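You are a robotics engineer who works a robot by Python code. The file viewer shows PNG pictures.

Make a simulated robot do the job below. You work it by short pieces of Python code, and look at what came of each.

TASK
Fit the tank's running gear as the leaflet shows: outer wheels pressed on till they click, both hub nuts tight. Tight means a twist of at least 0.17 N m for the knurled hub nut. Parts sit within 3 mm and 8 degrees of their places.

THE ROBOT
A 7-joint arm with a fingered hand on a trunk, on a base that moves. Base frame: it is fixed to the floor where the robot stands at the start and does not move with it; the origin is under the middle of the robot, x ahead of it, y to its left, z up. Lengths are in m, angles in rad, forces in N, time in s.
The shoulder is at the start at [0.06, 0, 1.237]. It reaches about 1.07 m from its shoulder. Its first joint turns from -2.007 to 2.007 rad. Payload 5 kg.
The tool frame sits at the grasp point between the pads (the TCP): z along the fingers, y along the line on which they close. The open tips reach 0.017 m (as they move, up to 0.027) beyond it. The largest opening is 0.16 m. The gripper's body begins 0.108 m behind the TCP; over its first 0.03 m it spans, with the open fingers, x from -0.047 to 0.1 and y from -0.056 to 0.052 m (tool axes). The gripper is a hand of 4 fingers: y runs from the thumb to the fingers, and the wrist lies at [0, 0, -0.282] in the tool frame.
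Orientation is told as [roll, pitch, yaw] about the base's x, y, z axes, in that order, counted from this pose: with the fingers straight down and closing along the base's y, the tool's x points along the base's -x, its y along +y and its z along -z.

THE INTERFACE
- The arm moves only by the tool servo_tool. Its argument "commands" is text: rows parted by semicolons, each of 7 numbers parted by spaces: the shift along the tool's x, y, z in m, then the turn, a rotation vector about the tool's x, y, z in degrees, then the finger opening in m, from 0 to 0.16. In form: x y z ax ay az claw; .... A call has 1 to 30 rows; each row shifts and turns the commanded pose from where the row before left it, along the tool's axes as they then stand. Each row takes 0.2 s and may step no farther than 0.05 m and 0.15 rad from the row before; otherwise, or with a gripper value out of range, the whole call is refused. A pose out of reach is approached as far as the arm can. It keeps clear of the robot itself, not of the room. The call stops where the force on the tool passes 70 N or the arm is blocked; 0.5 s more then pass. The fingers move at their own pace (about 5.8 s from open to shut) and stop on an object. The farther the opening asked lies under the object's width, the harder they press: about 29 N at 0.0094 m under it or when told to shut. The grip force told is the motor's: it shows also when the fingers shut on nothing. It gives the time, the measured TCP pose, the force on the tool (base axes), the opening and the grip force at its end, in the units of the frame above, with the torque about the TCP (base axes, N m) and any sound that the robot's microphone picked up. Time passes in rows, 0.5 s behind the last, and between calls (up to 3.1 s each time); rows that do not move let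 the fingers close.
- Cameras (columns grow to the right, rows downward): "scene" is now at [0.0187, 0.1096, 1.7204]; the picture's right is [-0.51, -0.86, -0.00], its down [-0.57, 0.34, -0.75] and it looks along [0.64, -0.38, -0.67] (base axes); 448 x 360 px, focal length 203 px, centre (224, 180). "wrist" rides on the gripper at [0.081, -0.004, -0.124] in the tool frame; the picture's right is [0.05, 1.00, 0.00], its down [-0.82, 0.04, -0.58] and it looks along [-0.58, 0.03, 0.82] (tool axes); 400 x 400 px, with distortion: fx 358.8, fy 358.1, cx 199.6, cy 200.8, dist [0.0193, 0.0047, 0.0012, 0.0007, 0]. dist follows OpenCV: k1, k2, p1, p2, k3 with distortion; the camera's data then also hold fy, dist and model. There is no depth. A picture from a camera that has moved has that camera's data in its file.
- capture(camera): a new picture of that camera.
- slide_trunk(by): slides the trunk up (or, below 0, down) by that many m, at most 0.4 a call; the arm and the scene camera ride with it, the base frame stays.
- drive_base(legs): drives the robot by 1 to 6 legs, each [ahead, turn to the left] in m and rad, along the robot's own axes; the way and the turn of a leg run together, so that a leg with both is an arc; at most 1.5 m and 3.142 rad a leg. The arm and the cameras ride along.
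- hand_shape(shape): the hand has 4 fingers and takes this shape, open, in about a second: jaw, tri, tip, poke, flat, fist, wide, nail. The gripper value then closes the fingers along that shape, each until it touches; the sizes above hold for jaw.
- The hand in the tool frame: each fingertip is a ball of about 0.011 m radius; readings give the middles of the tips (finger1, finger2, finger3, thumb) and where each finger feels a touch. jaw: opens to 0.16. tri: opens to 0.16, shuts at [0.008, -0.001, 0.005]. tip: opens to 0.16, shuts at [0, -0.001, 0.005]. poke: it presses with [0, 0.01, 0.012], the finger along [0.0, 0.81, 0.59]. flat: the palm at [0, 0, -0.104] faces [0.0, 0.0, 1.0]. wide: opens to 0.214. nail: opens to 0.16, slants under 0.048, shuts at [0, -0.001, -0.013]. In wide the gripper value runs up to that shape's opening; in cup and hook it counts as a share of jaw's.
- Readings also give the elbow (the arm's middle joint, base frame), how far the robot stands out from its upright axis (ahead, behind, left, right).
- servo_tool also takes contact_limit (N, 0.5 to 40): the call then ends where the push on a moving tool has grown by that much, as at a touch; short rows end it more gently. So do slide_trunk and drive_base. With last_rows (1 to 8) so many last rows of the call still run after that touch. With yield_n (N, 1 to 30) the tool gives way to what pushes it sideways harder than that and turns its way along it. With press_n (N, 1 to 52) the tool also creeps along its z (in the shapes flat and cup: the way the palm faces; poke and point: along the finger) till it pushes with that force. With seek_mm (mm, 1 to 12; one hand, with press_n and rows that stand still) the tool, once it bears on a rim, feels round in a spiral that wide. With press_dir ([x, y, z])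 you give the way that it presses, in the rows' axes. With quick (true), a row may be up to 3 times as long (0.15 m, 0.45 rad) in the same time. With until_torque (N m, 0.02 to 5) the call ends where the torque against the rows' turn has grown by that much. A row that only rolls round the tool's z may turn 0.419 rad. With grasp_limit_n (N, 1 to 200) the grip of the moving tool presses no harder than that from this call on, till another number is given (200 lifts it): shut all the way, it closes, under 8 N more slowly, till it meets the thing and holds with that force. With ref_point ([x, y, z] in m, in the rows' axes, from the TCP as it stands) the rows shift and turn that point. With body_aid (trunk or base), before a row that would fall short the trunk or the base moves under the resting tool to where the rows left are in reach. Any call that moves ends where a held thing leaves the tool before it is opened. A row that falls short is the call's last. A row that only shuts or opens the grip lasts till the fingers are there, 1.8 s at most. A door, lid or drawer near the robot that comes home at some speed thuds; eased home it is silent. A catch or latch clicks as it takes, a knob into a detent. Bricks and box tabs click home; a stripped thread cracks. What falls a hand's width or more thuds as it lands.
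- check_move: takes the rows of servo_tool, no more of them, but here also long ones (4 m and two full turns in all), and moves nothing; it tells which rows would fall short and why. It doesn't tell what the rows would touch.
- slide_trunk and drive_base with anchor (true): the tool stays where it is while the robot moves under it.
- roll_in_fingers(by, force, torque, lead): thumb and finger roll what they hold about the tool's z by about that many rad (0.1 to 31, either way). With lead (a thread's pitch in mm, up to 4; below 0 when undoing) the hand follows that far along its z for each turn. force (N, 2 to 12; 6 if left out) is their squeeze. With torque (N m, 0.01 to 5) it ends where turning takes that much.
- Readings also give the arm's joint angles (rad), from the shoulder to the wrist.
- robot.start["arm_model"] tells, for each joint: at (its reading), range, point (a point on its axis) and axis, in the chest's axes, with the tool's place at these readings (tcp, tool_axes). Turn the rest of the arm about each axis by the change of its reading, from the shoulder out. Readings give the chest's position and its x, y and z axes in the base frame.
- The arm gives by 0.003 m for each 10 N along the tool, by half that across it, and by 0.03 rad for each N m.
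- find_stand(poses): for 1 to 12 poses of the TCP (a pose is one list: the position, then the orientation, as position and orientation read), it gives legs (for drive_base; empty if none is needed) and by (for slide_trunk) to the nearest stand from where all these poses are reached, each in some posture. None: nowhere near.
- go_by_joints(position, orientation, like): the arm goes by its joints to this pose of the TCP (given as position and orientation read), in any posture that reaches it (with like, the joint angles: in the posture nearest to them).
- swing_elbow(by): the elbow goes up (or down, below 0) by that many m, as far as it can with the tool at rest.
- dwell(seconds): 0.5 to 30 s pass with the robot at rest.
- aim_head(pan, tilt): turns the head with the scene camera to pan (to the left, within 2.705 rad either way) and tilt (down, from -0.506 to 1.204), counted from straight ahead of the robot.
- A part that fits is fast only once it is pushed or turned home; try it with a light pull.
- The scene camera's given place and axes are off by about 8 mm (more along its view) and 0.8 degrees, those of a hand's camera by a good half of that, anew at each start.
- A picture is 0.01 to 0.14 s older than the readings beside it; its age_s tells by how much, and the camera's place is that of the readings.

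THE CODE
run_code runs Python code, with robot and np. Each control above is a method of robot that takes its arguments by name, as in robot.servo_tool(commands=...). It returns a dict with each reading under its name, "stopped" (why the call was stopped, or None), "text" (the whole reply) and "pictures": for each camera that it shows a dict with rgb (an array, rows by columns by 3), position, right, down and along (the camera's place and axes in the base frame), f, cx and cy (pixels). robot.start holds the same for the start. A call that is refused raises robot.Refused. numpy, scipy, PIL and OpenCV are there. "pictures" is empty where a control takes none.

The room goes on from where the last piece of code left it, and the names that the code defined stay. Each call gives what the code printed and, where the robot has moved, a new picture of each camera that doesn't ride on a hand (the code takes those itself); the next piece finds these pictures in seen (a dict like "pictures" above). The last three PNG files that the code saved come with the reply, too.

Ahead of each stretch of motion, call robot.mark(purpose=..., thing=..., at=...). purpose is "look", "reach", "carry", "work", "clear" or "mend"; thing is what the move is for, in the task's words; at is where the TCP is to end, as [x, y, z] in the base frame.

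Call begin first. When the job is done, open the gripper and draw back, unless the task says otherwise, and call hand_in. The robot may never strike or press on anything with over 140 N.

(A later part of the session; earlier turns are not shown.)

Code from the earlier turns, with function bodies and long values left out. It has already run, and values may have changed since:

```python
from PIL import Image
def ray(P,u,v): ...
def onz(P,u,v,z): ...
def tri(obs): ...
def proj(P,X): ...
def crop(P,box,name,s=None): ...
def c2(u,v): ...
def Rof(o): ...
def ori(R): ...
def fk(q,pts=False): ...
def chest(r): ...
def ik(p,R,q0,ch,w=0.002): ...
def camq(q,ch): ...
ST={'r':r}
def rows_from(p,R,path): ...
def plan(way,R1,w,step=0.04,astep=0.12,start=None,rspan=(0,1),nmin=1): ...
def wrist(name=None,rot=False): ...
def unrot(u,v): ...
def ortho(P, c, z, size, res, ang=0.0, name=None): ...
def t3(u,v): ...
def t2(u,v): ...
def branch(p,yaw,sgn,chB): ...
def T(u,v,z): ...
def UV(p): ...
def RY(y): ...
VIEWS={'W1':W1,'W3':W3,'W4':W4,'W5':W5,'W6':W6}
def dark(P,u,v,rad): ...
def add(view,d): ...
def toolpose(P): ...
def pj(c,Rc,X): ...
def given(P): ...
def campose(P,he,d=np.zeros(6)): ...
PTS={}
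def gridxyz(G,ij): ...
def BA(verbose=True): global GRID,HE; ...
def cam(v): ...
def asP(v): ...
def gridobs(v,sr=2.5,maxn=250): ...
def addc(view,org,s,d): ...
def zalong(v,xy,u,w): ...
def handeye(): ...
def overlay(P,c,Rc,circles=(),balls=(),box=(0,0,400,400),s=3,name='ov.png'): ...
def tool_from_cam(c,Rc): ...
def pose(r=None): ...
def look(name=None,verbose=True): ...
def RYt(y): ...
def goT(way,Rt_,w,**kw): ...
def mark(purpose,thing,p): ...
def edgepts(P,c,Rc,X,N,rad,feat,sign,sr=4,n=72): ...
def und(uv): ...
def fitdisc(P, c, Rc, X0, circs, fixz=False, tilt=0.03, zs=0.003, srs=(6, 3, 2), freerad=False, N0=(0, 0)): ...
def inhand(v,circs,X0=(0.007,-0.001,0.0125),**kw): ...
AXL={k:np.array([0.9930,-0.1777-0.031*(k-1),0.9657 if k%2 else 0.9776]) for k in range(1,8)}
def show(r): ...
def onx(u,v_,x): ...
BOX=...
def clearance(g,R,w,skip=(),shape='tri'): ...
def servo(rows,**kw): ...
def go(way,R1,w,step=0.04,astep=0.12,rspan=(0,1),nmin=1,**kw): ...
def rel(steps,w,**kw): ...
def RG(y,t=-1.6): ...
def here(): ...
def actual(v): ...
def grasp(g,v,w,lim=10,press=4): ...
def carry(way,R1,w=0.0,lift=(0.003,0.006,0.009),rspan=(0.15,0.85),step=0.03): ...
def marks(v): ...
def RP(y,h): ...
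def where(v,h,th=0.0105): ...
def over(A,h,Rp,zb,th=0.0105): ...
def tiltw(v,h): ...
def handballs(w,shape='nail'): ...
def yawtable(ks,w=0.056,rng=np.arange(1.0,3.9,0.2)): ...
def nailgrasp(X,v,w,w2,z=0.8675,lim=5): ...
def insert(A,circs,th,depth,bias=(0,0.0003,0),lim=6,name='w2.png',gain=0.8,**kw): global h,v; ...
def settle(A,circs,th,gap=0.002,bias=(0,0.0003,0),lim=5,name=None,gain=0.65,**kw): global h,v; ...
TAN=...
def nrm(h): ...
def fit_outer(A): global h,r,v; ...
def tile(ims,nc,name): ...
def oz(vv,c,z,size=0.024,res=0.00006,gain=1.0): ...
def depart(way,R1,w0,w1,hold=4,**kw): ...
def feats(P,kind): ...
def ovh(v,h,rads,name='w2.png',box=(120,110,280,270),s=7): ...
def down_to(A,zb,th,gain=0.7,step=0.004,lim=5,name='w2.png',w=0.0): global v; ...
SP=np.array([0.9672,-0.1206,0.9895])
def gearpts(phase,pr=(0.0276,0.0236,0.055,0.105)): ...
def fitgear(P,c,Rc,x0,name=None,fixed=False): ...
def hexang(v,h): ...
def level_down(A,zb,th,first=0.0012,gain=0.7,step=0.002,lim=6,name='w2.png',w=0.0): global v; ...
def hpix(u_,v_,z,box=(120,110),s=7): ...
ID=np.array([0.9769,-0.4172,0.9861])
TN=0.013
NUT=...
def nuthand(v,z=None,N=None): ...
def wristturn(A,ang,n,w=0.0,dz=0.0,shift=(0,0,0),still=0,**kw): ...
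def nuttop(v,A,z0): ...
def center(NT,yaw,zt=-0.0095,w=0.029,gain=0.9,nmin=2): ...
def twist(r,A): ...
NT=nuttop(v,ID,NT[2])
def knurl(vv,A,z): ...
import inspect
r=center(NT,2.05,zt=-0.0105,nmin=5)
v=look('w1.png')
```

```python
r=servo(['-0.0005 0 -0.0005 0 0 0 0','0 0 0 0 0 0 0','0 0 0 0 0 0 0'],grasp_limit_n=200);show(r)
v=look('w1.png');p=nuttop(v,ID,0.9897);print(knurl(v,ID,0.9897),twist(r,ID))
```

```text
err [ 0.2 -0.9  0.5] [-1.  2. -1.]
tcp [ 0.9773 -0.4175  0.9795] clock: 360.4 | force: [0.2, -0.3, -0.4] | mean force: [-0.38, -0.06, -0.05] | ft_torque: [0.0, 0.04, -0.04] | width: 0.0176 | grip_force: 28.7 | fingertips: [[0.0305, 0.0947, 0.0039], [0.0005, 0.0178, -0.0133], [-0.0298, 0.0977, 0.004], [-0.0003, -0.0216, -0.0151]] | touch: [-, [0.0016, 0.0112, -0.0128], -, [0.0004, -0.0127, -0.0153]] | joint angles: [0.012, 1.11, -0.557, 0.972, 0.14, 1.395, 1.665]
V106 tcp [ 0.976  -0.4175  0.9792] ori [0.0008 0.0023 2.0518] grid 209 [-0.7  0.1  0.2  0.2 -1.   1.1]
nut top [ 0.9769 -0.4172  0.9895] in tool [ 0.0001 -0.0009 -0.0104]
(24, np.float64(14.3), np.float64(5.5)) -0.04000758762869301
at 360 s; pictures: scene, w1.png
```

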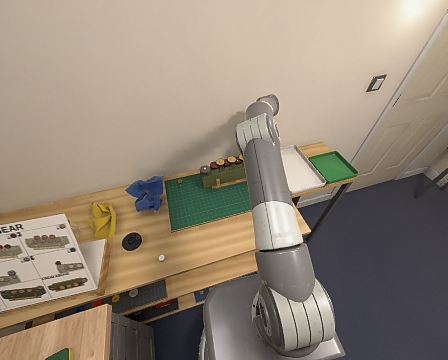

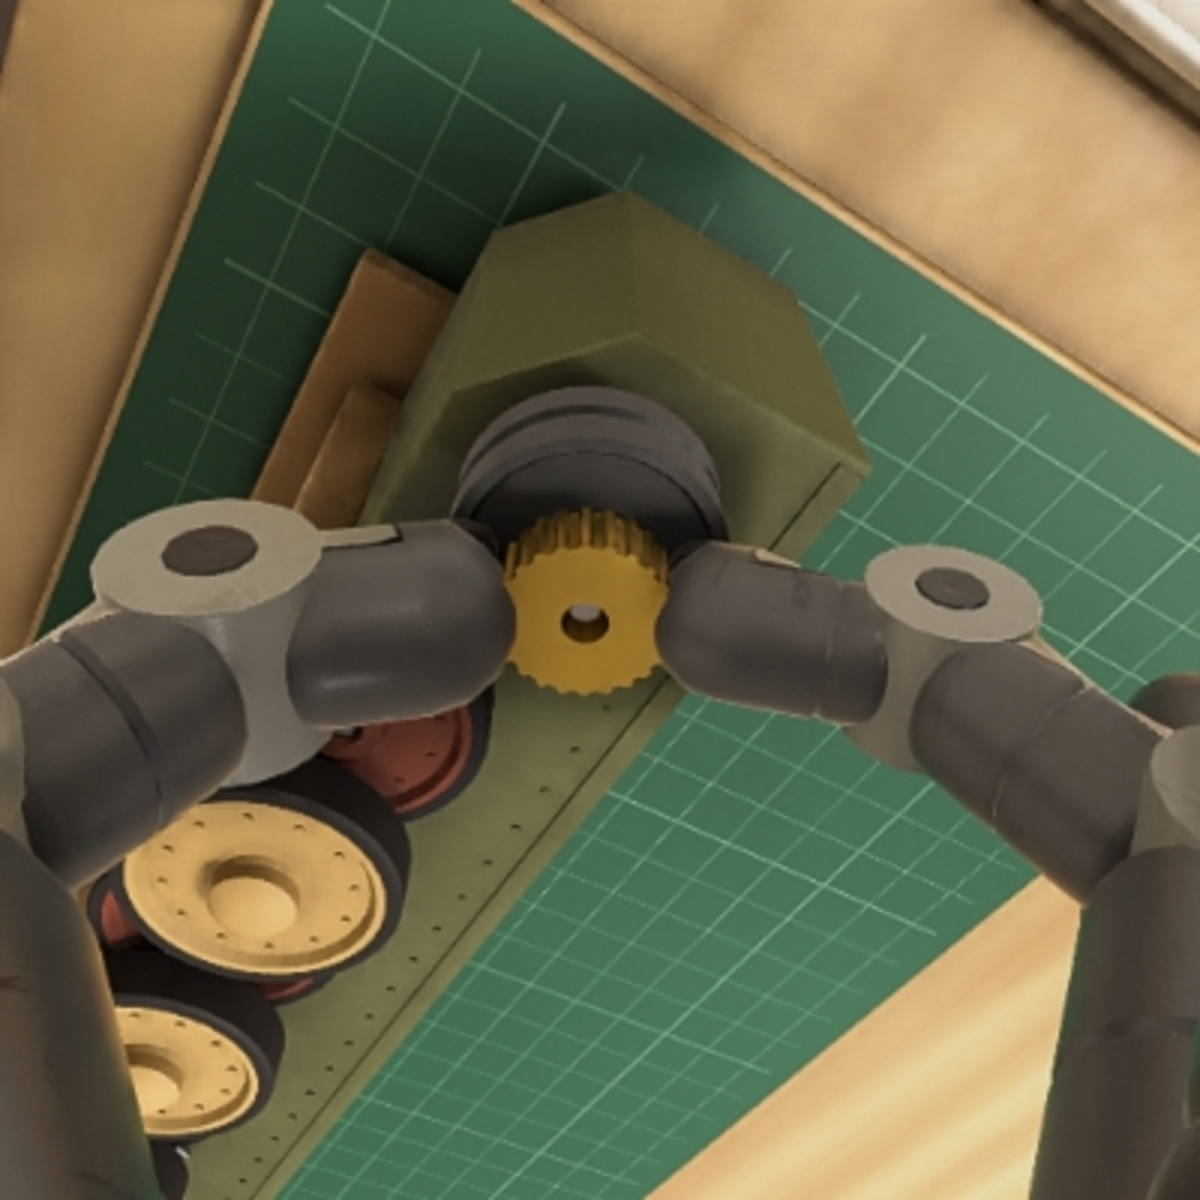

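```python
r=wristturn(ID,0.40,16,until_torque=0.23)
v=look('w1.png');p=nuttop(v,ID,0.9897);print(knurl(v,ID,0.9897),twist(r,ID))
```

```text
err [0. 0. 0.] [0. 0. 0.]
tcp [ 0.9773 -0.4177  0.9795] clock: 365.0 | force: [-1.2, -0.2, 0.2] | ft_torque: [-0.04, 0.01, 0.19] | width: 0.0169 | grip_force: 29.3 | fingertips: [[0.0305, 0.0947, 0.0039], [0.0005, 0.0178, -0.0133], [-0.0293, 0.0968, 0.0039], [-0.0003, -0.0216, -0.0151]] | touch: [-, [-0.0004, 0.0112, -0.0123], -, [0.0007, -0.0121, -0.0142]] | joint angles: [-0.012, 1.133, -0.623, 0.96, 0.188, 1.428, 1.934] | stopped in row 14: the torque grew by the amount asked; the commanded pose is now the measured one
V107 tcp [ 0.9758 -0.4176  0.9795] ori [0.0057 0.0025 1.7524] grid 211 [-0.4  1.1 -0.1  0.1 -0.6 -0.8]
nut top [ 0.9769 -0.4172  0.9898] in tool [-0.0001 -0.001  -0.0103]
(24, np.float64(13.4), np.float64(6.2)) 0.19004696481821723
at 365 s; pictures: scene, w1.png
```

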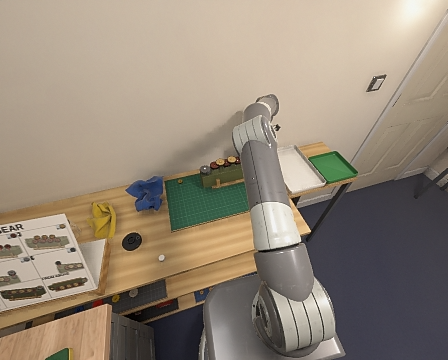

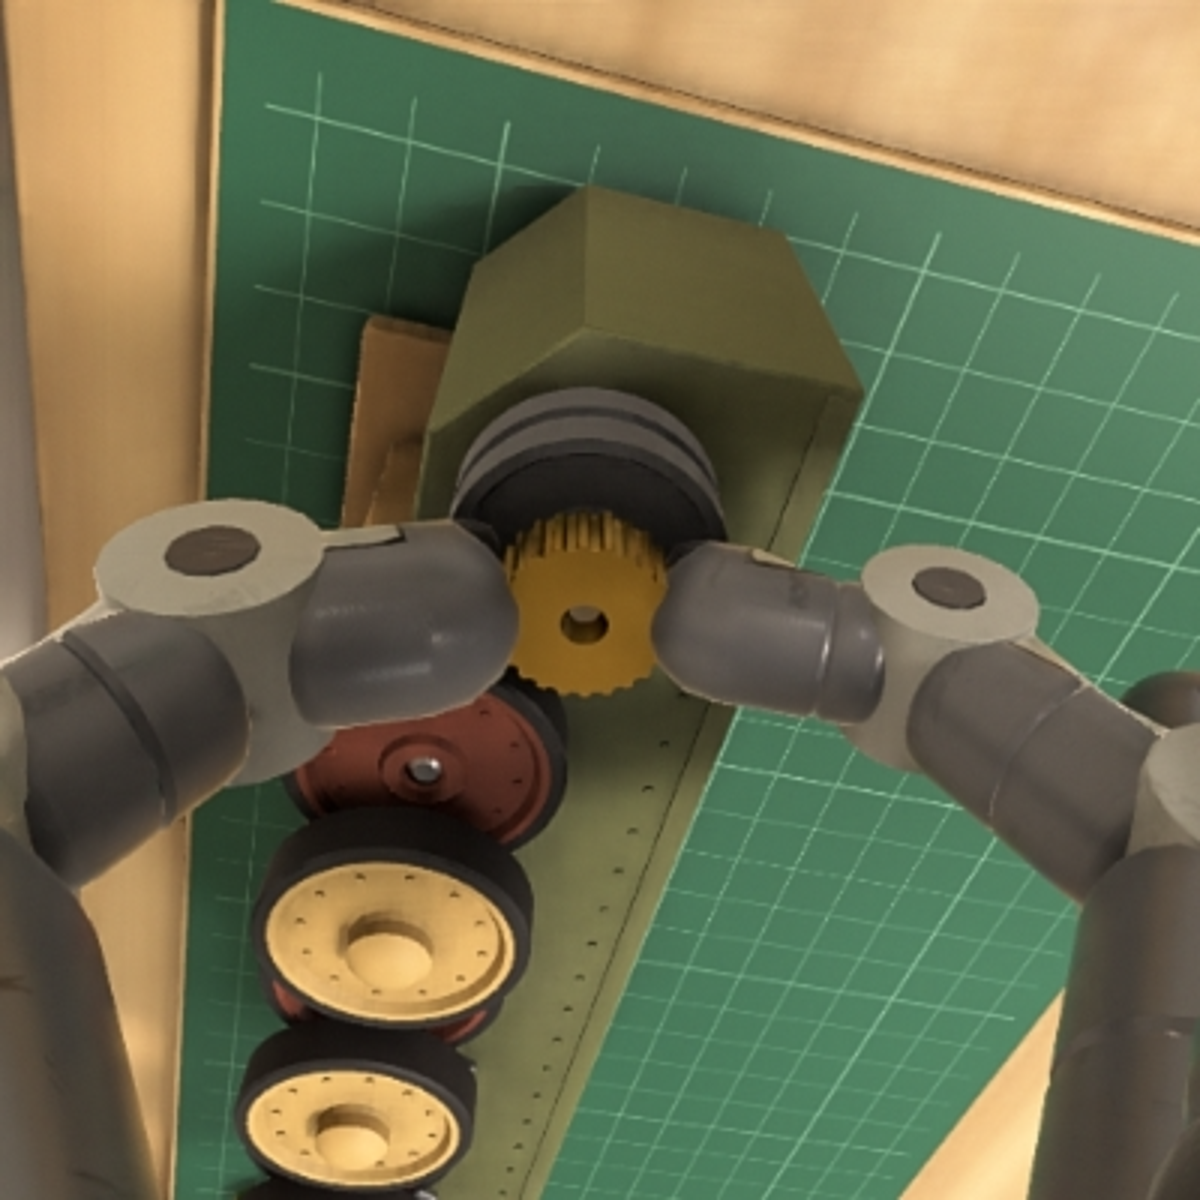

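```python
T=[]
for i in range(3):
    r=robot.dwell(seconds=0.5);T.append(r['ft_torque'])
print(T);show(r)
a=Image.fromarray(VIEWS['V106']['rgb']).rotate(180).crop((150,160,240,250)).resize((540,540),Image.BICUBIC)
b=Image.fromarray(VIEWS['V107']['rgb']).rotate(180).crop((150,160,240,250)).resize((540,540),Image.BICUBIC)
im=Image.new('RGB',(1080,540));im.paste(a,(0,0));im.paste(b,(540,0));im.save('w1.png')
```

```text
[[-0.02, -0.03, 0.19], [-0.01, 0.0, 0.2], [-0.01, -0.01, 0.21]]
tcp [ 0.9773 -0.4177  0.9795] clock: 366.5 | force: [-0.4, -0.4, -0.3] | mean force: [-0.41, -0.35, 0.24] | ft_torque: [-0.01, -0.01, 0.21] | width: 0.0169 | grip_force: 29.1 | fingertips: [[0.0305, 0.0947, 0.0039], [0.0005, 0.0178, -0.0133], [-0.0293, 0.0968, 0.0039], [-0.0003, -0.0216, -0.0151]] | touch: [-, [-0.0002, 0.011, -0.0131], -, [0.0002, -0.0125, -0.0139]] | joint angles: [-0.012, 1.133, -0.623, 0.96, 0.188, 1.428, 1.934]
at 367 s; pictures: scene, w1.png
```

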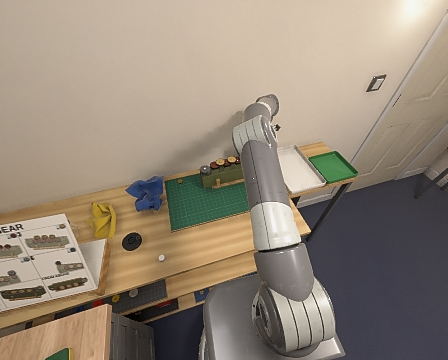

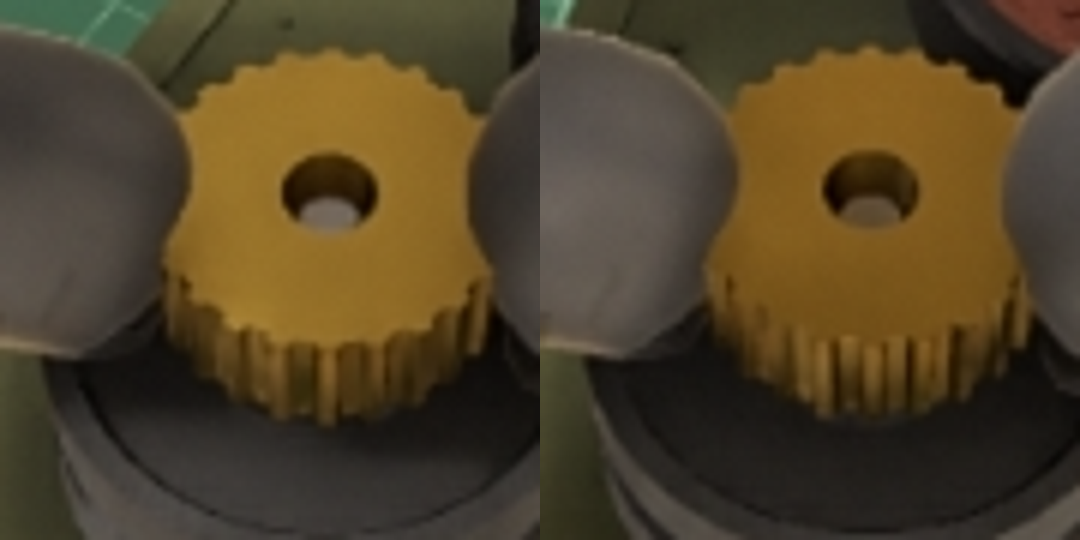

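```python
r=wristturn(ID,0.09,4)
v=look('w1.png');print(knurl(v,ID,0.9897),twist(r,ID))
r=robot.dwell(seconds=0.5);show(r)
```

```text
err [ 0.1 -0.2  0.3] [-0.  1. -0.]
tcp [ 0.9774 -0.4177  0.9798] clock: 367.6 | force: [-1.4, 0.6, 0.2] | ft_torque: [-0.01, -0.01, 0.26] | width: 0.0169 | grip_force: 29.0 | fingertips: [[0.0305, 0.0947, 0.0039], [0.0005, 0.0178, -0.0133], [-0.0293, 0.0968, 0.0039], [-0.0003, -0.0216, -0.0151]] | touch: [-, [-0.0003, 0.011, -0.0134], -, [0.001, -0.0119, -0.014]] | joint angles: [-0.019, 1.14, -0.644, 0.956, 0.202, 1.44, 2.012]
V108 tcp [ 0.9757 -0.4176  0.9798] ori [0.0074 0.0022 1.6622] grid 203 [ 0.7  0.1 -0.1 -0.2 -1.6  1.3]
(24, np.float64(9.8), np.float64(6.4)) 0.25898595290742793
tcp [ 0.9773 -0.4177  0.9798] clock: 368.1 | force: [-1.1, 0.2, -0.2] | mean force: [-1.36, 0.68, 0.05] | ft_torque: [-0.01, 0.0, 0.26] | width: 0.0169 | grip_force: 28.9 | fingertips: [[0.0305, 0.0947, 0.0039], [0.0005, 0.0178, -0.0133], [-0.0293, 0.0968, 0.0039], [-0.0003, -0.0216, -0.0151]] | touch: [-, [-0.0009, 0.0107, -0.0129], -, [0.0012, -0.0123, -0.0135]] | joint angles: [-0.019, 1.14, -0.642, 0.956, 0.201, 1.44, 2.012]
at 368 s; pictures: scene, w1.png
```

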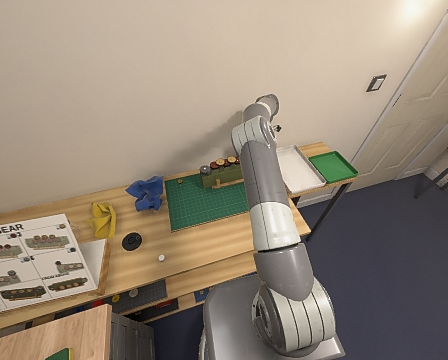

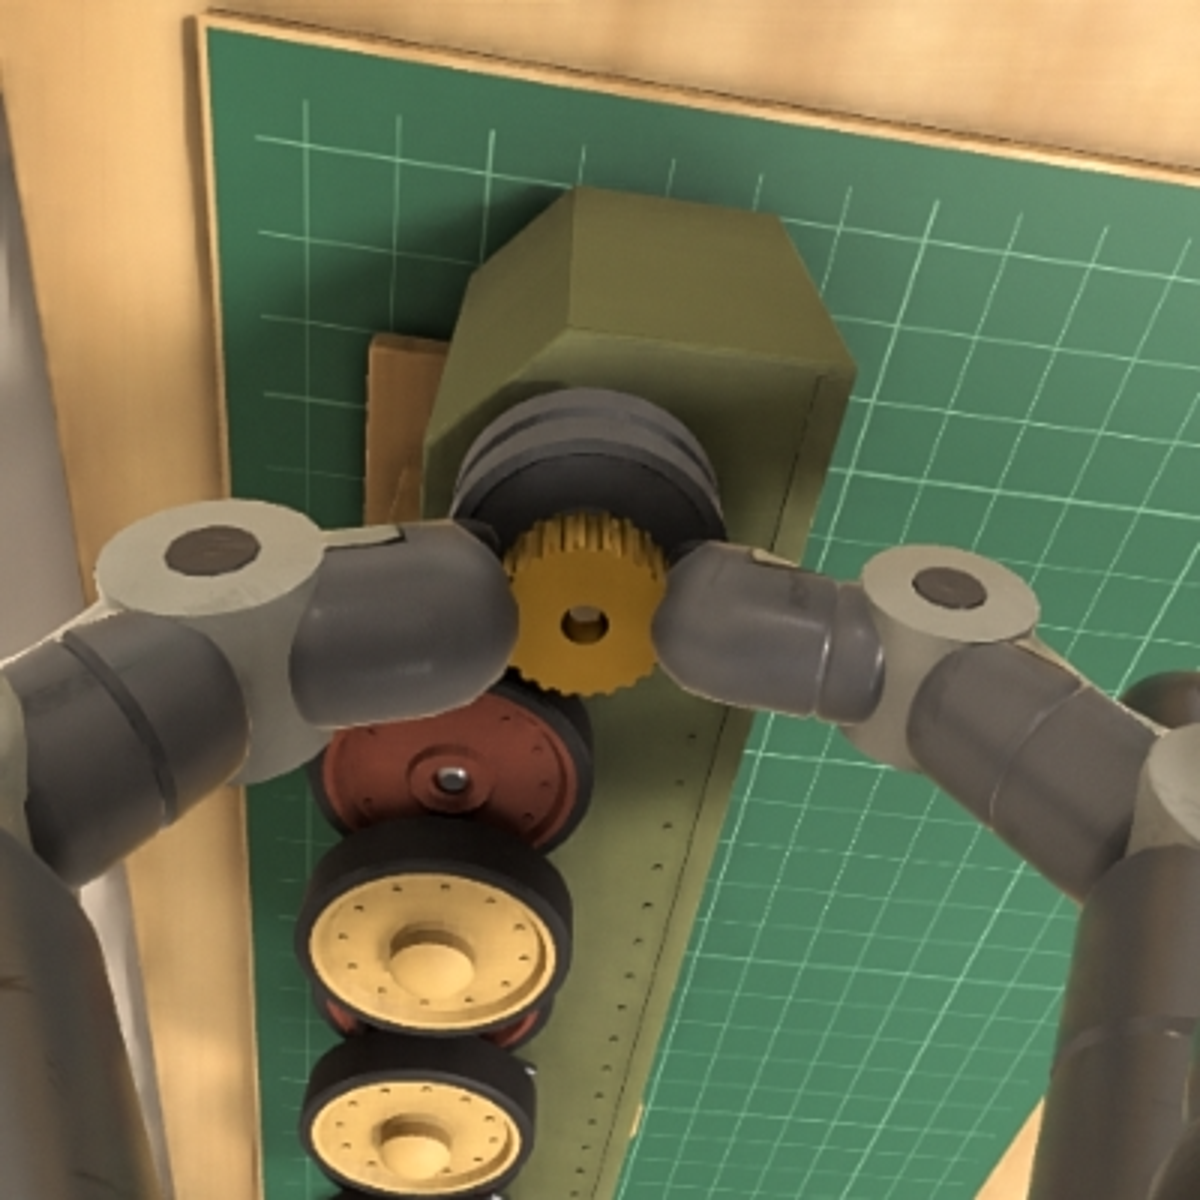

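```python
yawtable(['nutL'],0.034,np.arange(1.4,2.5,0.2))
X=PTS['nutL'].copy();p0=here()
mark('clear','hub nut on the idler',p0+[0,0,0.04])
r=servo(['0 0 0 0 0 0 0.034']);show(r)
mark('reach','second knurled hub nut',(X[0],X[1],0.86))
r=goT([p0+[0,0,0.015],p0+[0.002,0.01,0.04],(0.99,-0.33,1.04),(1.015,-0.12,1.04),(X[0],X[1]-0.01,1.01),(X[0],X[1],0.95),(X[0],X[1],0.895)],RYt(1.8),0.034,step=0.035,rspan=(0.15,0.8))
v=look('w1.png')
x=fitdisc(VIEWS[v],*cam(v),X,NUT,fixz=True,freerad=True);print(x)
```

```text
nutL ['1.4:12 box0_6', '1.6:20 box0_6', '1.8:30 box5_5', '2.0:18 box0_10', '2.2:-4 box0_10', '2.4:-12 box0_10']
   err [0.2 1.2 0.8] [ 1. -0. -6.]
tcp [ 0.9774 -0.4164  0.9803] clock: 369.6 | force: [0.3, 0.8, 0.5] | mean force: [-0.38, 0.05, -0.64] | ft_torque: [0.01, 0.01, 0.03] | width: 0.0345 | grip_force: 0.1 | fingertips: [[0.0305, 0.1238, -0.0139], [-0.0004, 0.0281, -0.0128], [-0.03, 0.1209, -0.0119], [0.0001, -0.0297, -0.0146]] | joint angles: [-0.019, 1.14, -0.644, 0.955, 0.202, 1.442, 2.018]
   err [2.5 0.2 0. ] [-2. -6. -8.]
tcp [1.0272 0.0127 0.895 ] clock: 374.2 | force: [-0.8, 0.2, 0.0] | ft_torque: [0.01, -0.01, -0.01] | width: 0.0347 | grip_force: 0.0 | fingertips: [[0.0306, 0.1253, -0.0151], [-0.0004, 0.0281, -0.0128], [-0.0303, 0.1227, -0.0132], [0.0001, -0.0297, -0.0146]] | joint angles: [-0.55, 1.325, -0.606, 0.777, 0.246, 1.382, 2.536]
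V109 tcp [1.0262 0.0121 0.8957] ori [-0.0031  0.005   1.7923] grid 33 [-0.  -0.2  0.2 -0.5  0.1 -0. ]
(array([ 1.0263,  0.0125,  0.8689, -0.0057,  0.0037,  0.0116,  0.003 ]), [72, 72], np.float64(0.03689753310629363))
at 374 s; pictures: scene, w1.png
```

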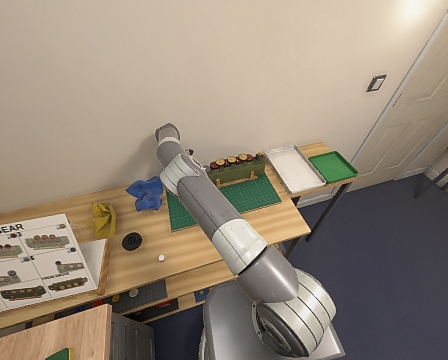

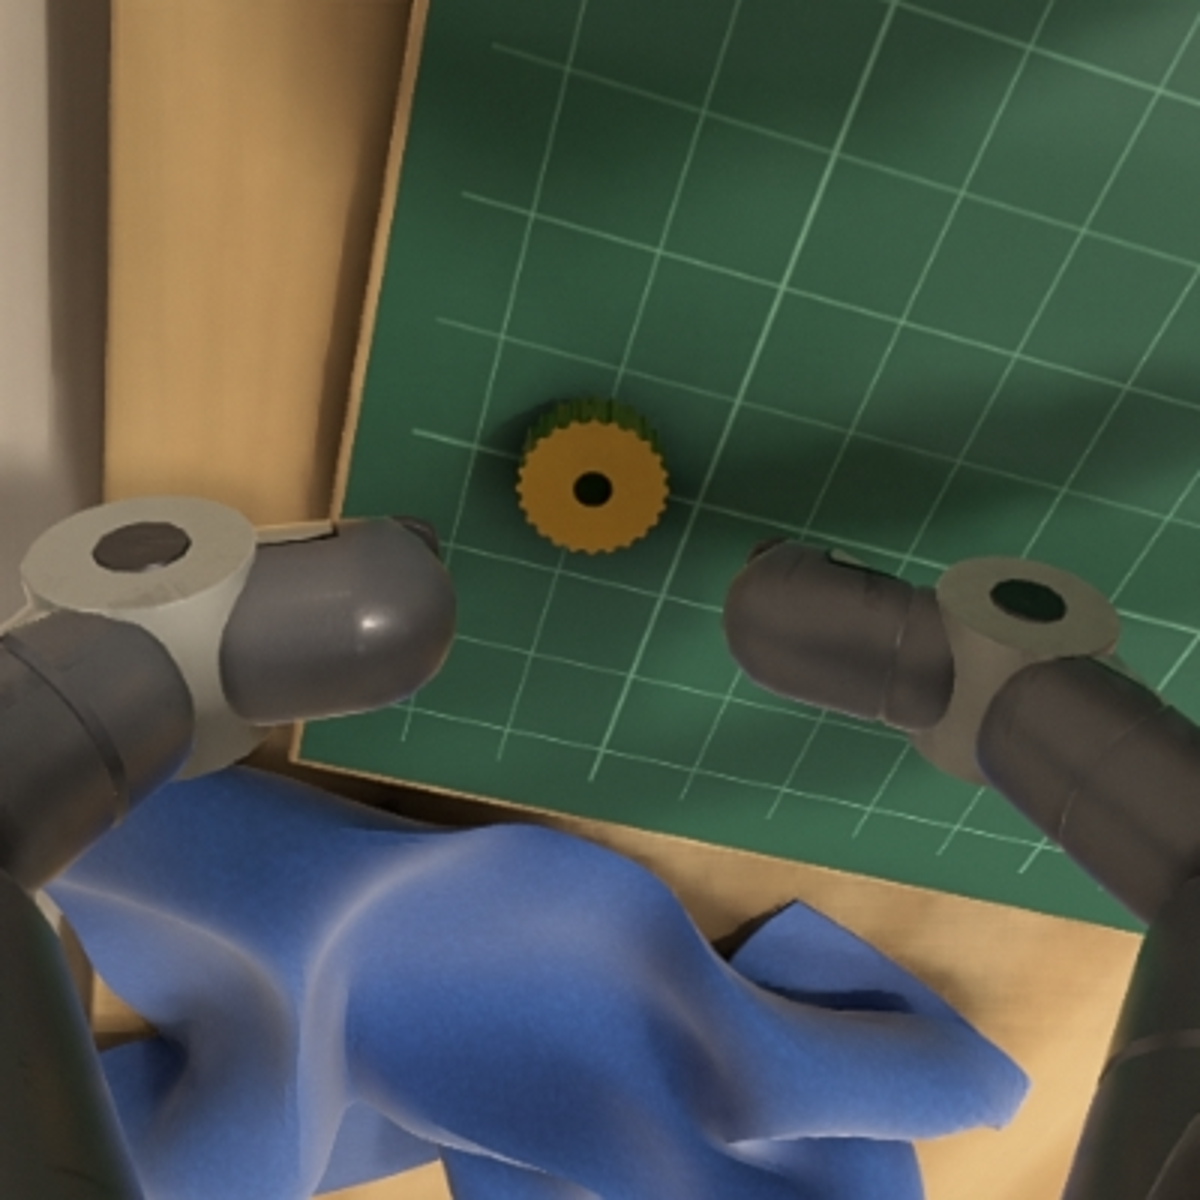

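```python
X=x[0][:3].copy()
ok=nailgrasp(X,v,0.034,0.030,z=0.863);print(ok)
v=look('w1.png')
a,Ra=actual(v);zN=a[2]-0.869;NN=-Ra.T@np.array([0,0,1.]);print(zN,NN)
h=np.r_[(Ra.T@(X-a))[:2],zN,NN[0],NN[1],0.012];h=nuthand(v);print(h)
```

```text
err [ 2.5 -0.8 -0.4] [-1. -6. -9.]
tcp [1.0266 0.0123 0.8619] clock: 376.0 | force: [0.0, 0.1, -0.5] | ft_torque: [-0.02, -0.03, -0.01] | width: 0.0347 | grip_force: 0.1 | fingertips: [[0.0306, 0.1253, -0.0151], [-0.0004, 0.0281, -0.0128], [-0.0303, 0.1227, -0.0132], [0.0001, -0.0297, -0.0146]] | joint angles: [-0.539, 1.379, -0.595, 0.749, 0.267, 1.346, 2.555]
   err [1.5 0.8 0. ] [ 1. -6. -5.]
tcp [1.026  0.0137 0.8587] clock: 376.9 | force: [1.4, 0.9, 3.6] | mean force: [-0.27, 0.45, 1.12] | ft_torque: [0.03, -0.06, 0.04] | width: 0.0306 | grip_force: 0.1 | fingertips: [[0.0306, 0.1253, -0.0151], [-0.0003, 0.0249, -0.0124], [-0.03, 0.1244, -0.0138], [0.0005, -0.0278, -0.014]] | touch: [-, [-0.0017, 0.021, -0.0025], -, [0.0003, -0.0279, -0.002]] | joint angles: [-0.538, 1.389, -0.593, 0.74, 0.271, 1.34, 2.559]
   err [-0.4 -0.7  0. ] [-2.  9. -6.]
tcp [1.0243 0.0124 0.8597] clock: 378.4 | force: [-3.3, -0.6, 4.7] | mean force: [-2.02, -0.19, 3.47] | ft_torque: [-0.03, 0.53, -0.01] | width: 0.0205 | grip_force: 5.3 | fingertips: [[0.0302, 0.1168, -0.0088], [0.0006, 0.0195, -0.012], [-0.0303, 0.1172, -0.0088], [0.001, -0.0231, -0.0139]] | touch: [[0.0299, 0.1171, -0.0004], [0.0, 0.0123, -0.0121], [-0.0297, 0.117, -0.0002], [-0.0012, -0.0118, -0.014]] | joint angles: [-0.536, 1.393, -0.595, 0.73, 0.26, 1.365, 2.555]
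True
V110 tcp [1.024  0.0119 0.8591] ori [0.0085 0.0016 1.7904] grid 25 [-0.  -0.9 -0.1 -0.3 -0.6  1. ]
-0.009857984143151644 [-0.0016 -0.0085  1.    ]
nut [-0.0005 -0.0005 -0.0099] free fit [-0.0007 -0.0005 -0.0096 -0.0349 -0.0144]
[-0.0005 -0.0005 -0.0099 -0.0016 -0.0085  0.012 ]
at 378 s; pictures: scene, w1.png
```

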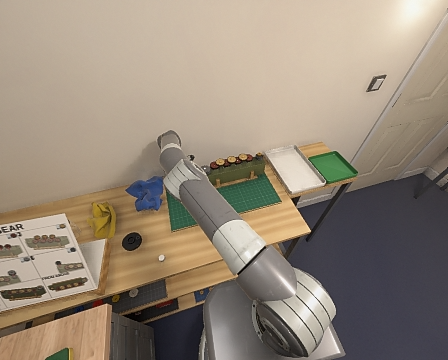

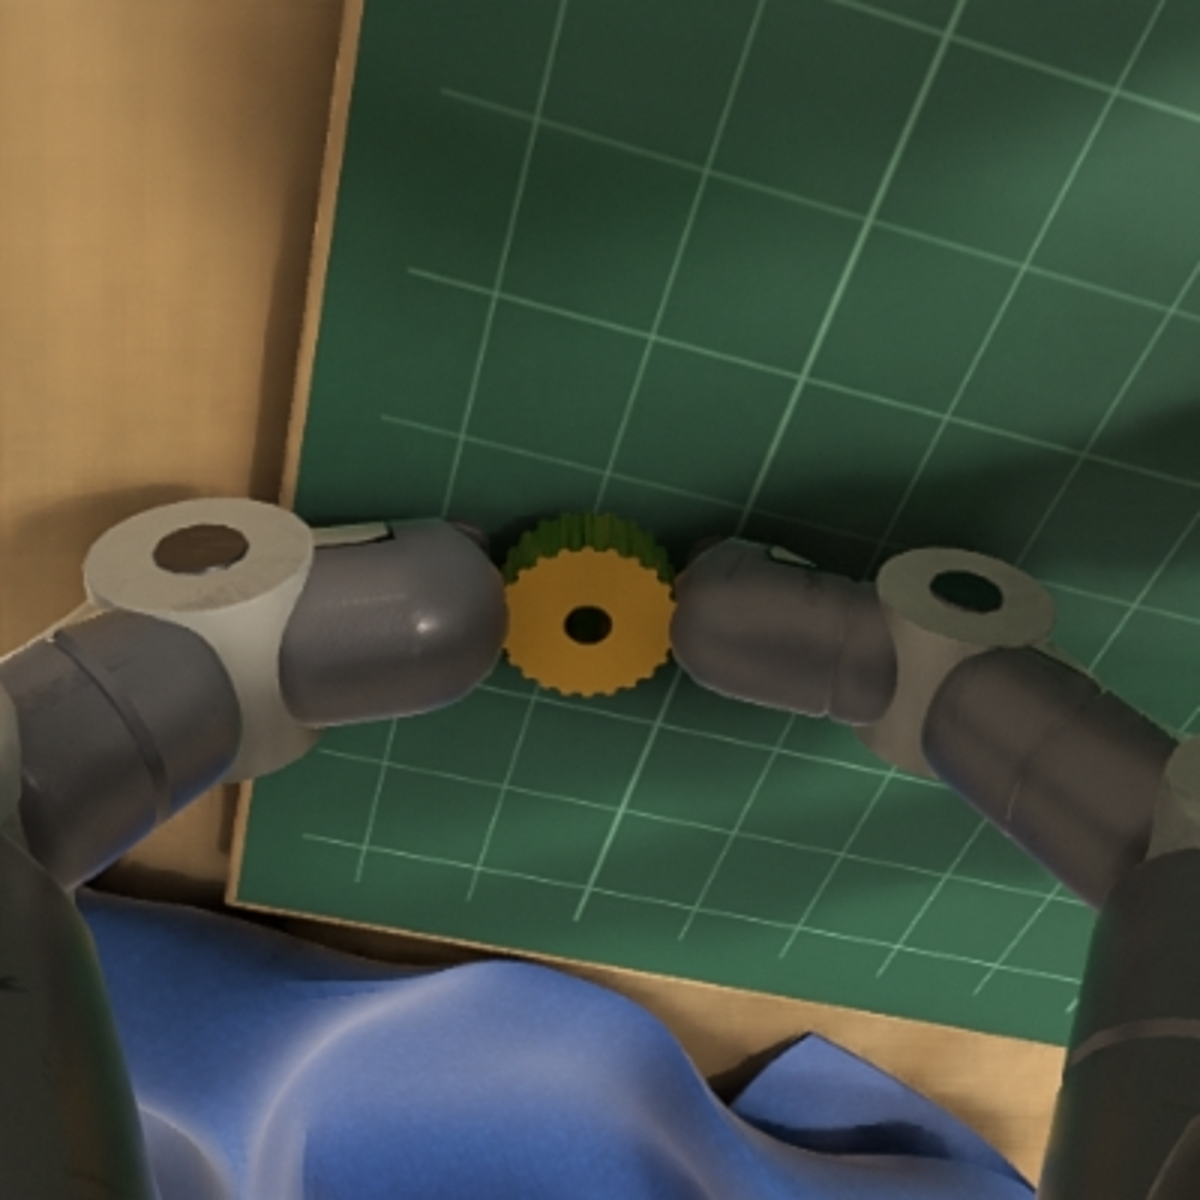

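```python
print(TAN,AXL,SP,BOX)
Rp=RP(2.55,h);tgt=over(SP,h,Rp,SP[2]+0.008,TN);p0=here();print(tgt)
mark('carry','second knurled hub nut',over(SP,h,Rp,0.9835,TN))
r=carry([p0+[0,0,0.08],p0+[-0.005,-0.01,0.15],(0.995,-0.06,1.035),(tgt[0],tgt[1],1.025),tgt],Rp,lift=(0.004,0.008,0.008),rspan=(0.45,1.0),step=0.028)
v=look('w1.png');h=nuthand(v);print('offset',(where(v,h,TN)-SP)*1000,tiltw(v,h))
```

```text
[(np.float64(0.022014128752698727), 0, 'r', -1)] {1: array([ 0.993 , -0.1777,  0.9657]), 2: array([ 0.993 , -0.2087,  0.9776]), 3: array([ 0.993 , -0.2397,  0.9657]), 4: array([ 0.993 , -0.2707,  0.9776]), 5: array([ 0.993 , -0.3017,  0.9657]), 6: array([ 0.993 , -0.3327,  0.9776]), 7: array([ 0.993 , -0.3637,  0.9657])} [ 0.9672 -0.1206  0.9895] [((0.939, -0.441, 0.86), (1.0, -0.093, 0.954)), ((0.922, -0.4, 0.85), (1.02, -0.138, 0.866)), ((0.927, -0.376, 0.85), (1.013, -0.35, 0.912)), ((0.927, -0.188, 0.85), (1.013, -0.162, 0.912)), ((0.97, 0.102, 0.85), (1.12, 0.29, 0.89)), ((1.135, -1, 0.5), (1.3, 1, 2)), ((0.8, -0.75, 0.8), (1.14, -0.51, 0.87)), ((0.87, 0.125, 0.85), (0.97, 0.29, 0.89))]
[ 0.9673 -0.1214  1.0006]
   err [ 0.5  0.7 -3.7] [ 1.  5. -7.]
tcp [ 0.9678 -0.1207  0.9969] clock: 382.7 | force: [-0.2, -0.1, -0.4] | ft_torque: [-0.02, 0.0, -0.02] | width: 0.0204 | grip_force: 5.0 | fingertips: [[0.0292, 0.1004, 0.0019], [0.0006, 0.0195, -0.012], [-0.0296, 0.1002, 0.002], [0.001, -0.0231, -0.0139]] | touch: [-, [-0.0007, 0.0121, -0.0117], -, [-0.0014, -0.0126, -0.0146]] | joint angles: [-0.438, 0.923, -0.478, 1.267, 0.086, 1.243, 1.641]
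V111 tcp [ 0.9666 -0.1207  0.9971] ori [ 0.0094 -0.0002  2.5438] grid 181 [ 0.6 -1.3 -0.4 -0.1 -1.4  1.4]
nut [-0.0005 -0.0006 -0.0099] free fit [ 0.0008 -0.0007 -0.0115 -0.0066 -0.0114]
offset [-0.5978  0.734   4.4843] [ 0.1158 -0.0155]
at 383 s; pictures: scene, w1.png
```

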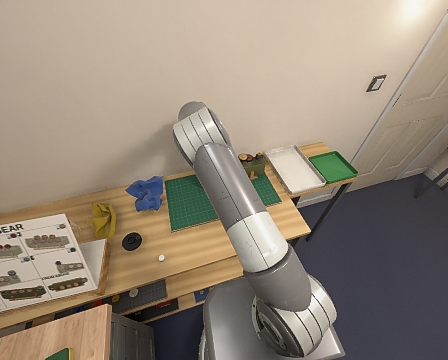

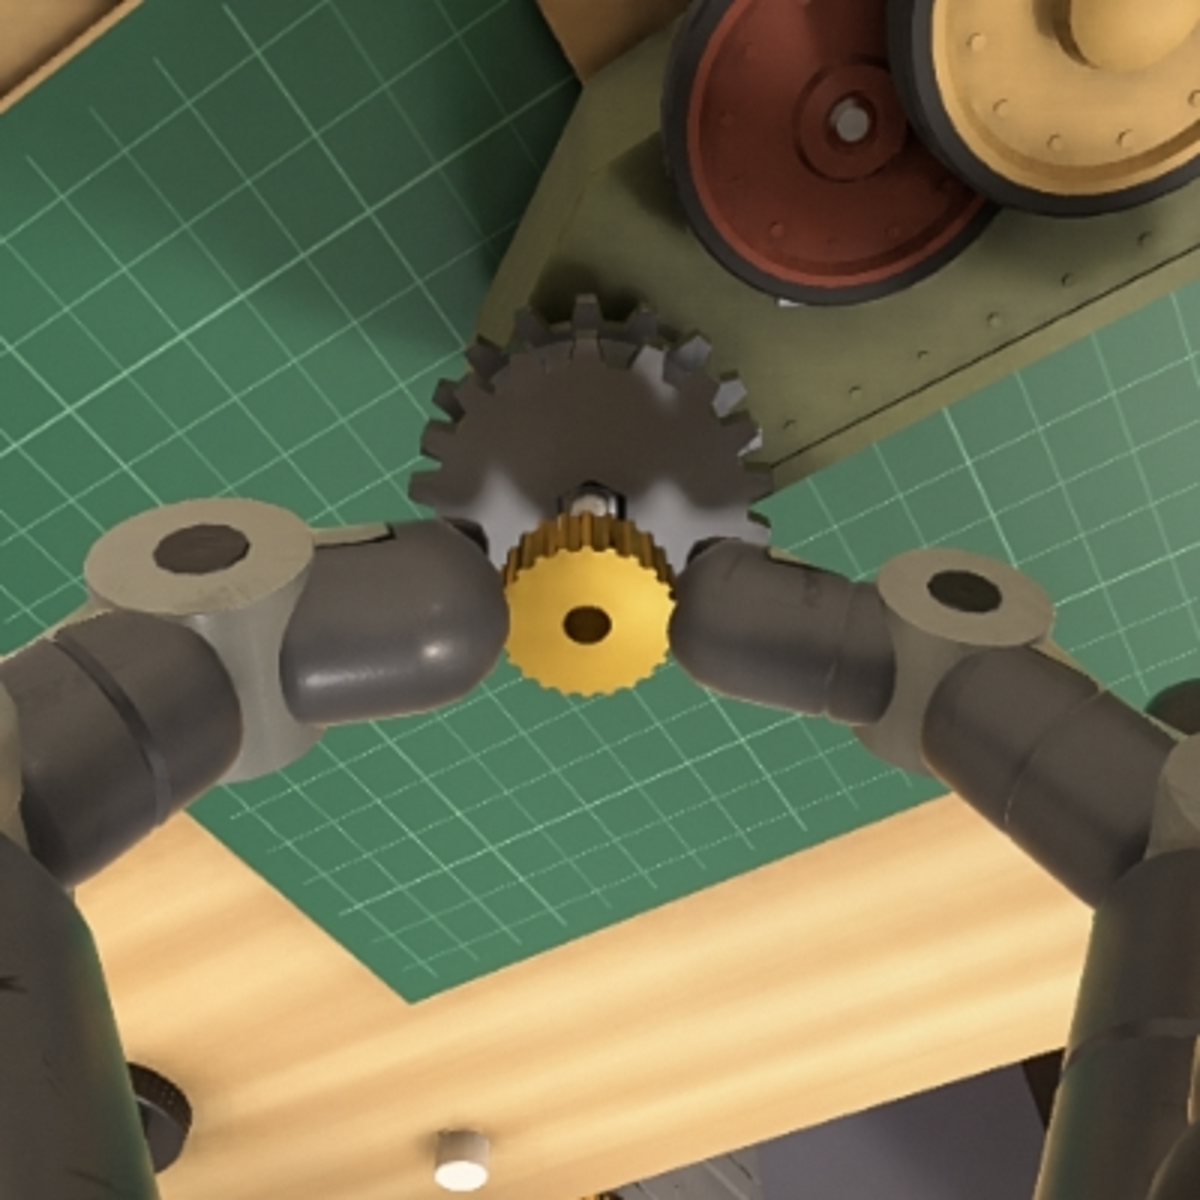

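```python
overlay(VIEWS[v],*cam(v),circles=[((SP[0],SP[1],0.9792),0.003),((SP[0],SP[1],0.9792),0.0235),((SP[0],SP[1],0.9792),0.028),(tuple(AXL[1]),0.0025)],box=(100,110,300,380),s=4,name='w1.png')
r=down_to(SP,SP[2]+0.0015,TN)
```

```text
err [ 1.5  0.2 -2.9] [ 1.  4. -6.]
tcp [ 0.9693 -0.1216  0.9942] clock: 383.6 | force: [0.2, 0.5, -0.1] | ft_torque: [-0.03, 0.02, 0.01] | width: 0.0204 | grip_force: 5.0 | fingertips: [[0.0292, 0.1004, 0.0019], [0.0006, 0.0195, -0.012], [-0.0296, 0.1002, 0.002], [0.001, -0.0231, -0.0139]] | touch: [-, [-0.0004, 0.012, -0.012], -, [-0.0008, -0.0111, -0.0144]] | joint angles: [-0.435, 0.929, -0.478, 1.265, 0.087, 1.239, 1.641]
V112 tcp [ 0.9671 -0.1227  0.9949] ori [ 0.0084 -0.0001  2.5433] grid 178 [-0.6  0.  -0.8 -0.8 -0.2  1. ]
offset [-0.1449 -1.2603  2.2176] bottom 0.9917175615593652 [ 0.0816 -0.0573]
at 384 s; pictures: scene, w1.png, w2.png
```

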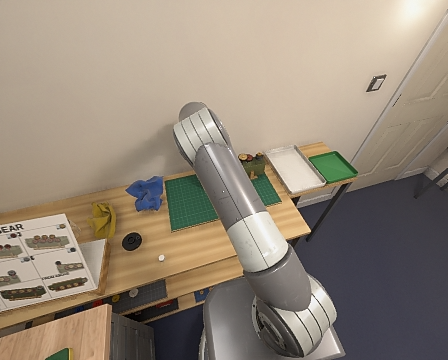

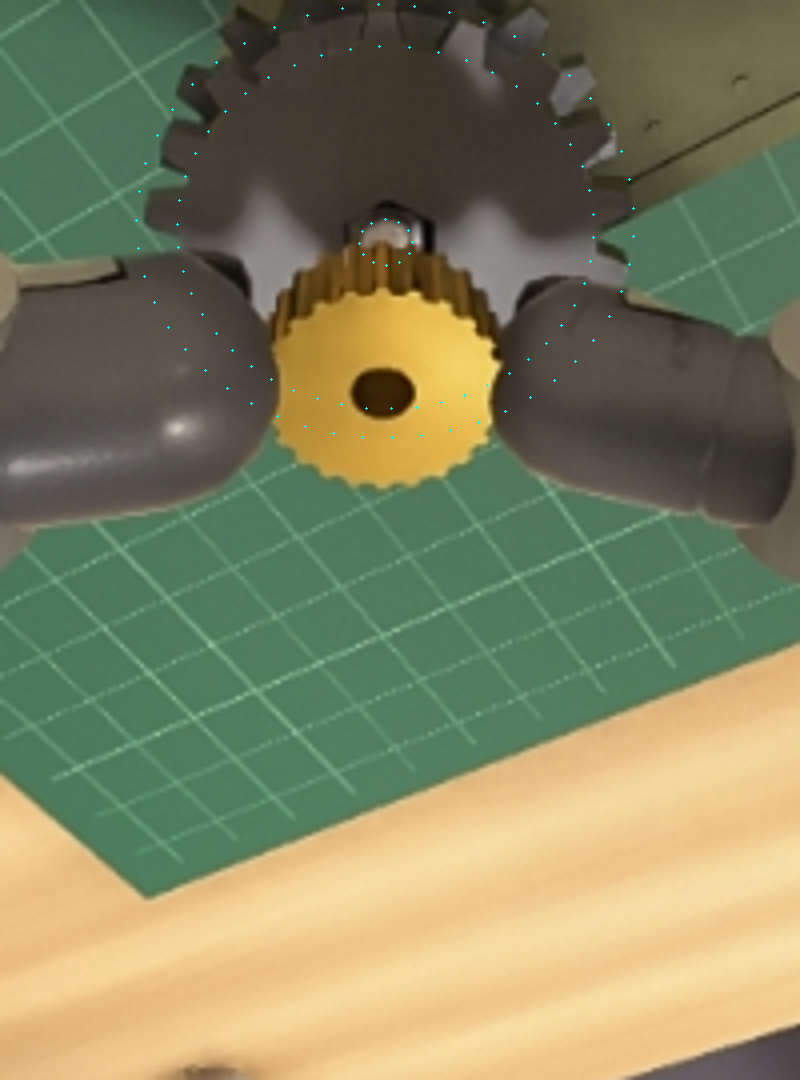

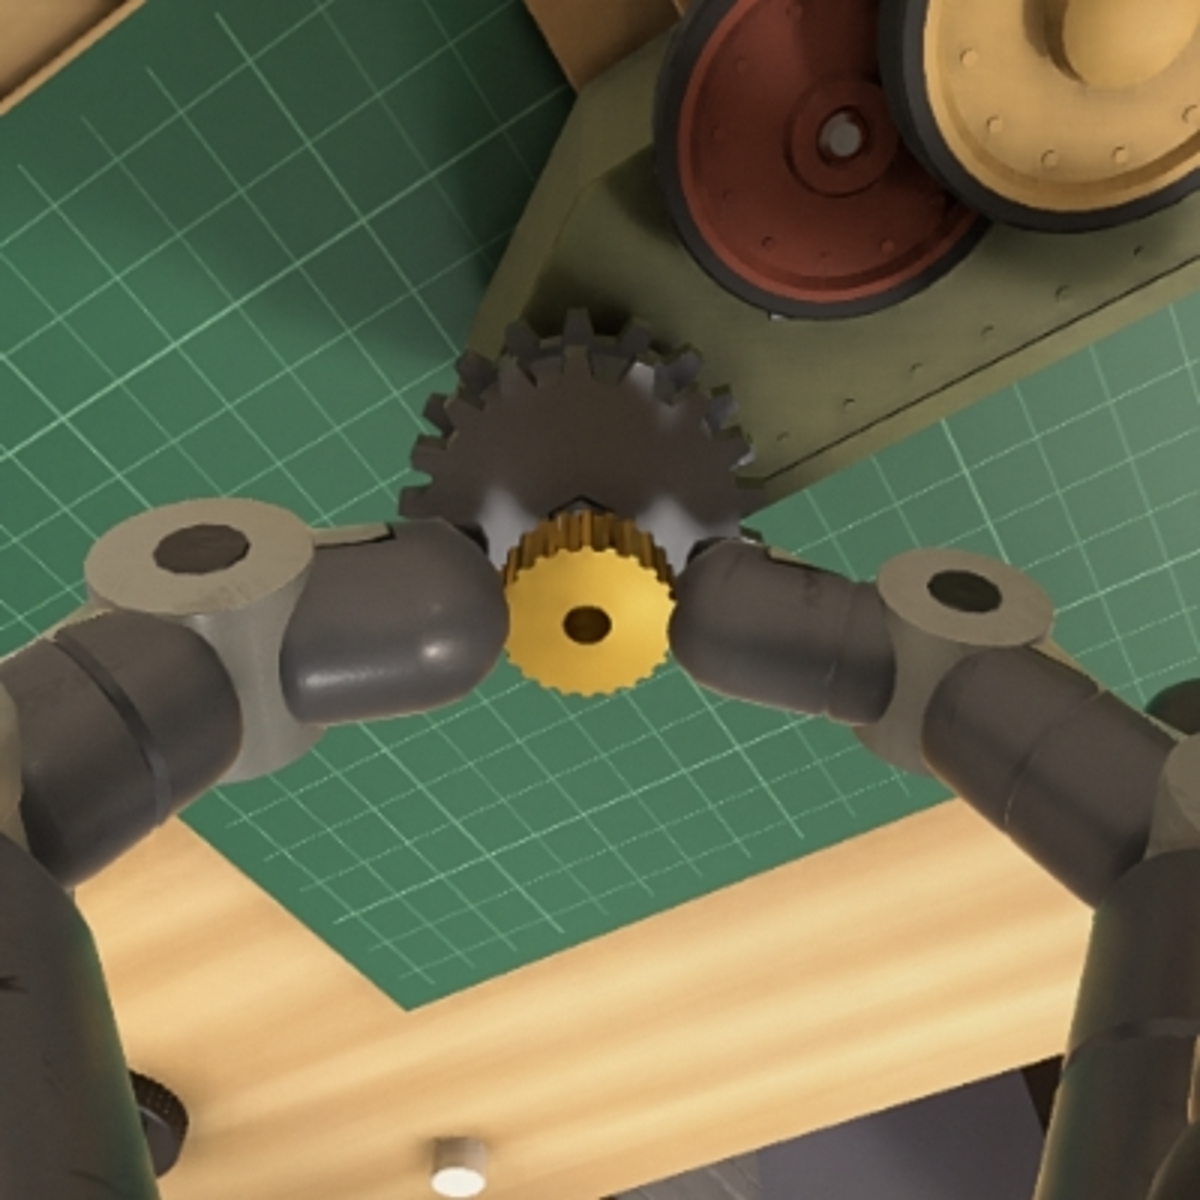

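```python
r=down_to(SP+np.array([-0.0002,-0.0002,0]),SP[2]-0.0045,TN,gain=0.6,step=0.0022,lim=3)
h=nuthand(v)
```

```text
err [ 0.5 -0.4 -2.3] [0. 0. 3.]
tcp [ 0.9685 -0.1216  0.9876] clock: 384.9 | force: [-0.7, 1.2, 0.3] | ft_torque: [0.02, 0.01, 0.0] | width: 0.0204 | grip_force: 4.6 | fingertips: [[0.0292, 0.1004, 0.0019], [0.0006, 0.0195, -0.012], [-0.0296, 0.1002, 0.002], [0.001, -0.0231, -0.0139]] | touch: [-, [-0.0004, 0.0121, -0.0121], -, [-0.0001, -0.0118, -0.0136]] | joint angles: [-0.433, 0.937, -0.473, 1.264, 0.093, 1.229, 1.635]
V113 tcp [ 0.9677 -0.1219  0.9882] ori [ 0.0095 -0.0004  2.5525] grid 169 [-0.4 -1.8 -0.9 -1.4 -0.2  0.7]
offset [ 0.7006 -0.2559 -4.4703] bottom 0.9850296721229601 [ 0.1261 -0.0135]
nut [-0.0005 -0.0006 -0.0099] free fit [-0.0007 -0.0006 -0.0096 -0.0883 -0.0402]
at 385 s; pictures: scene, w2.png
```

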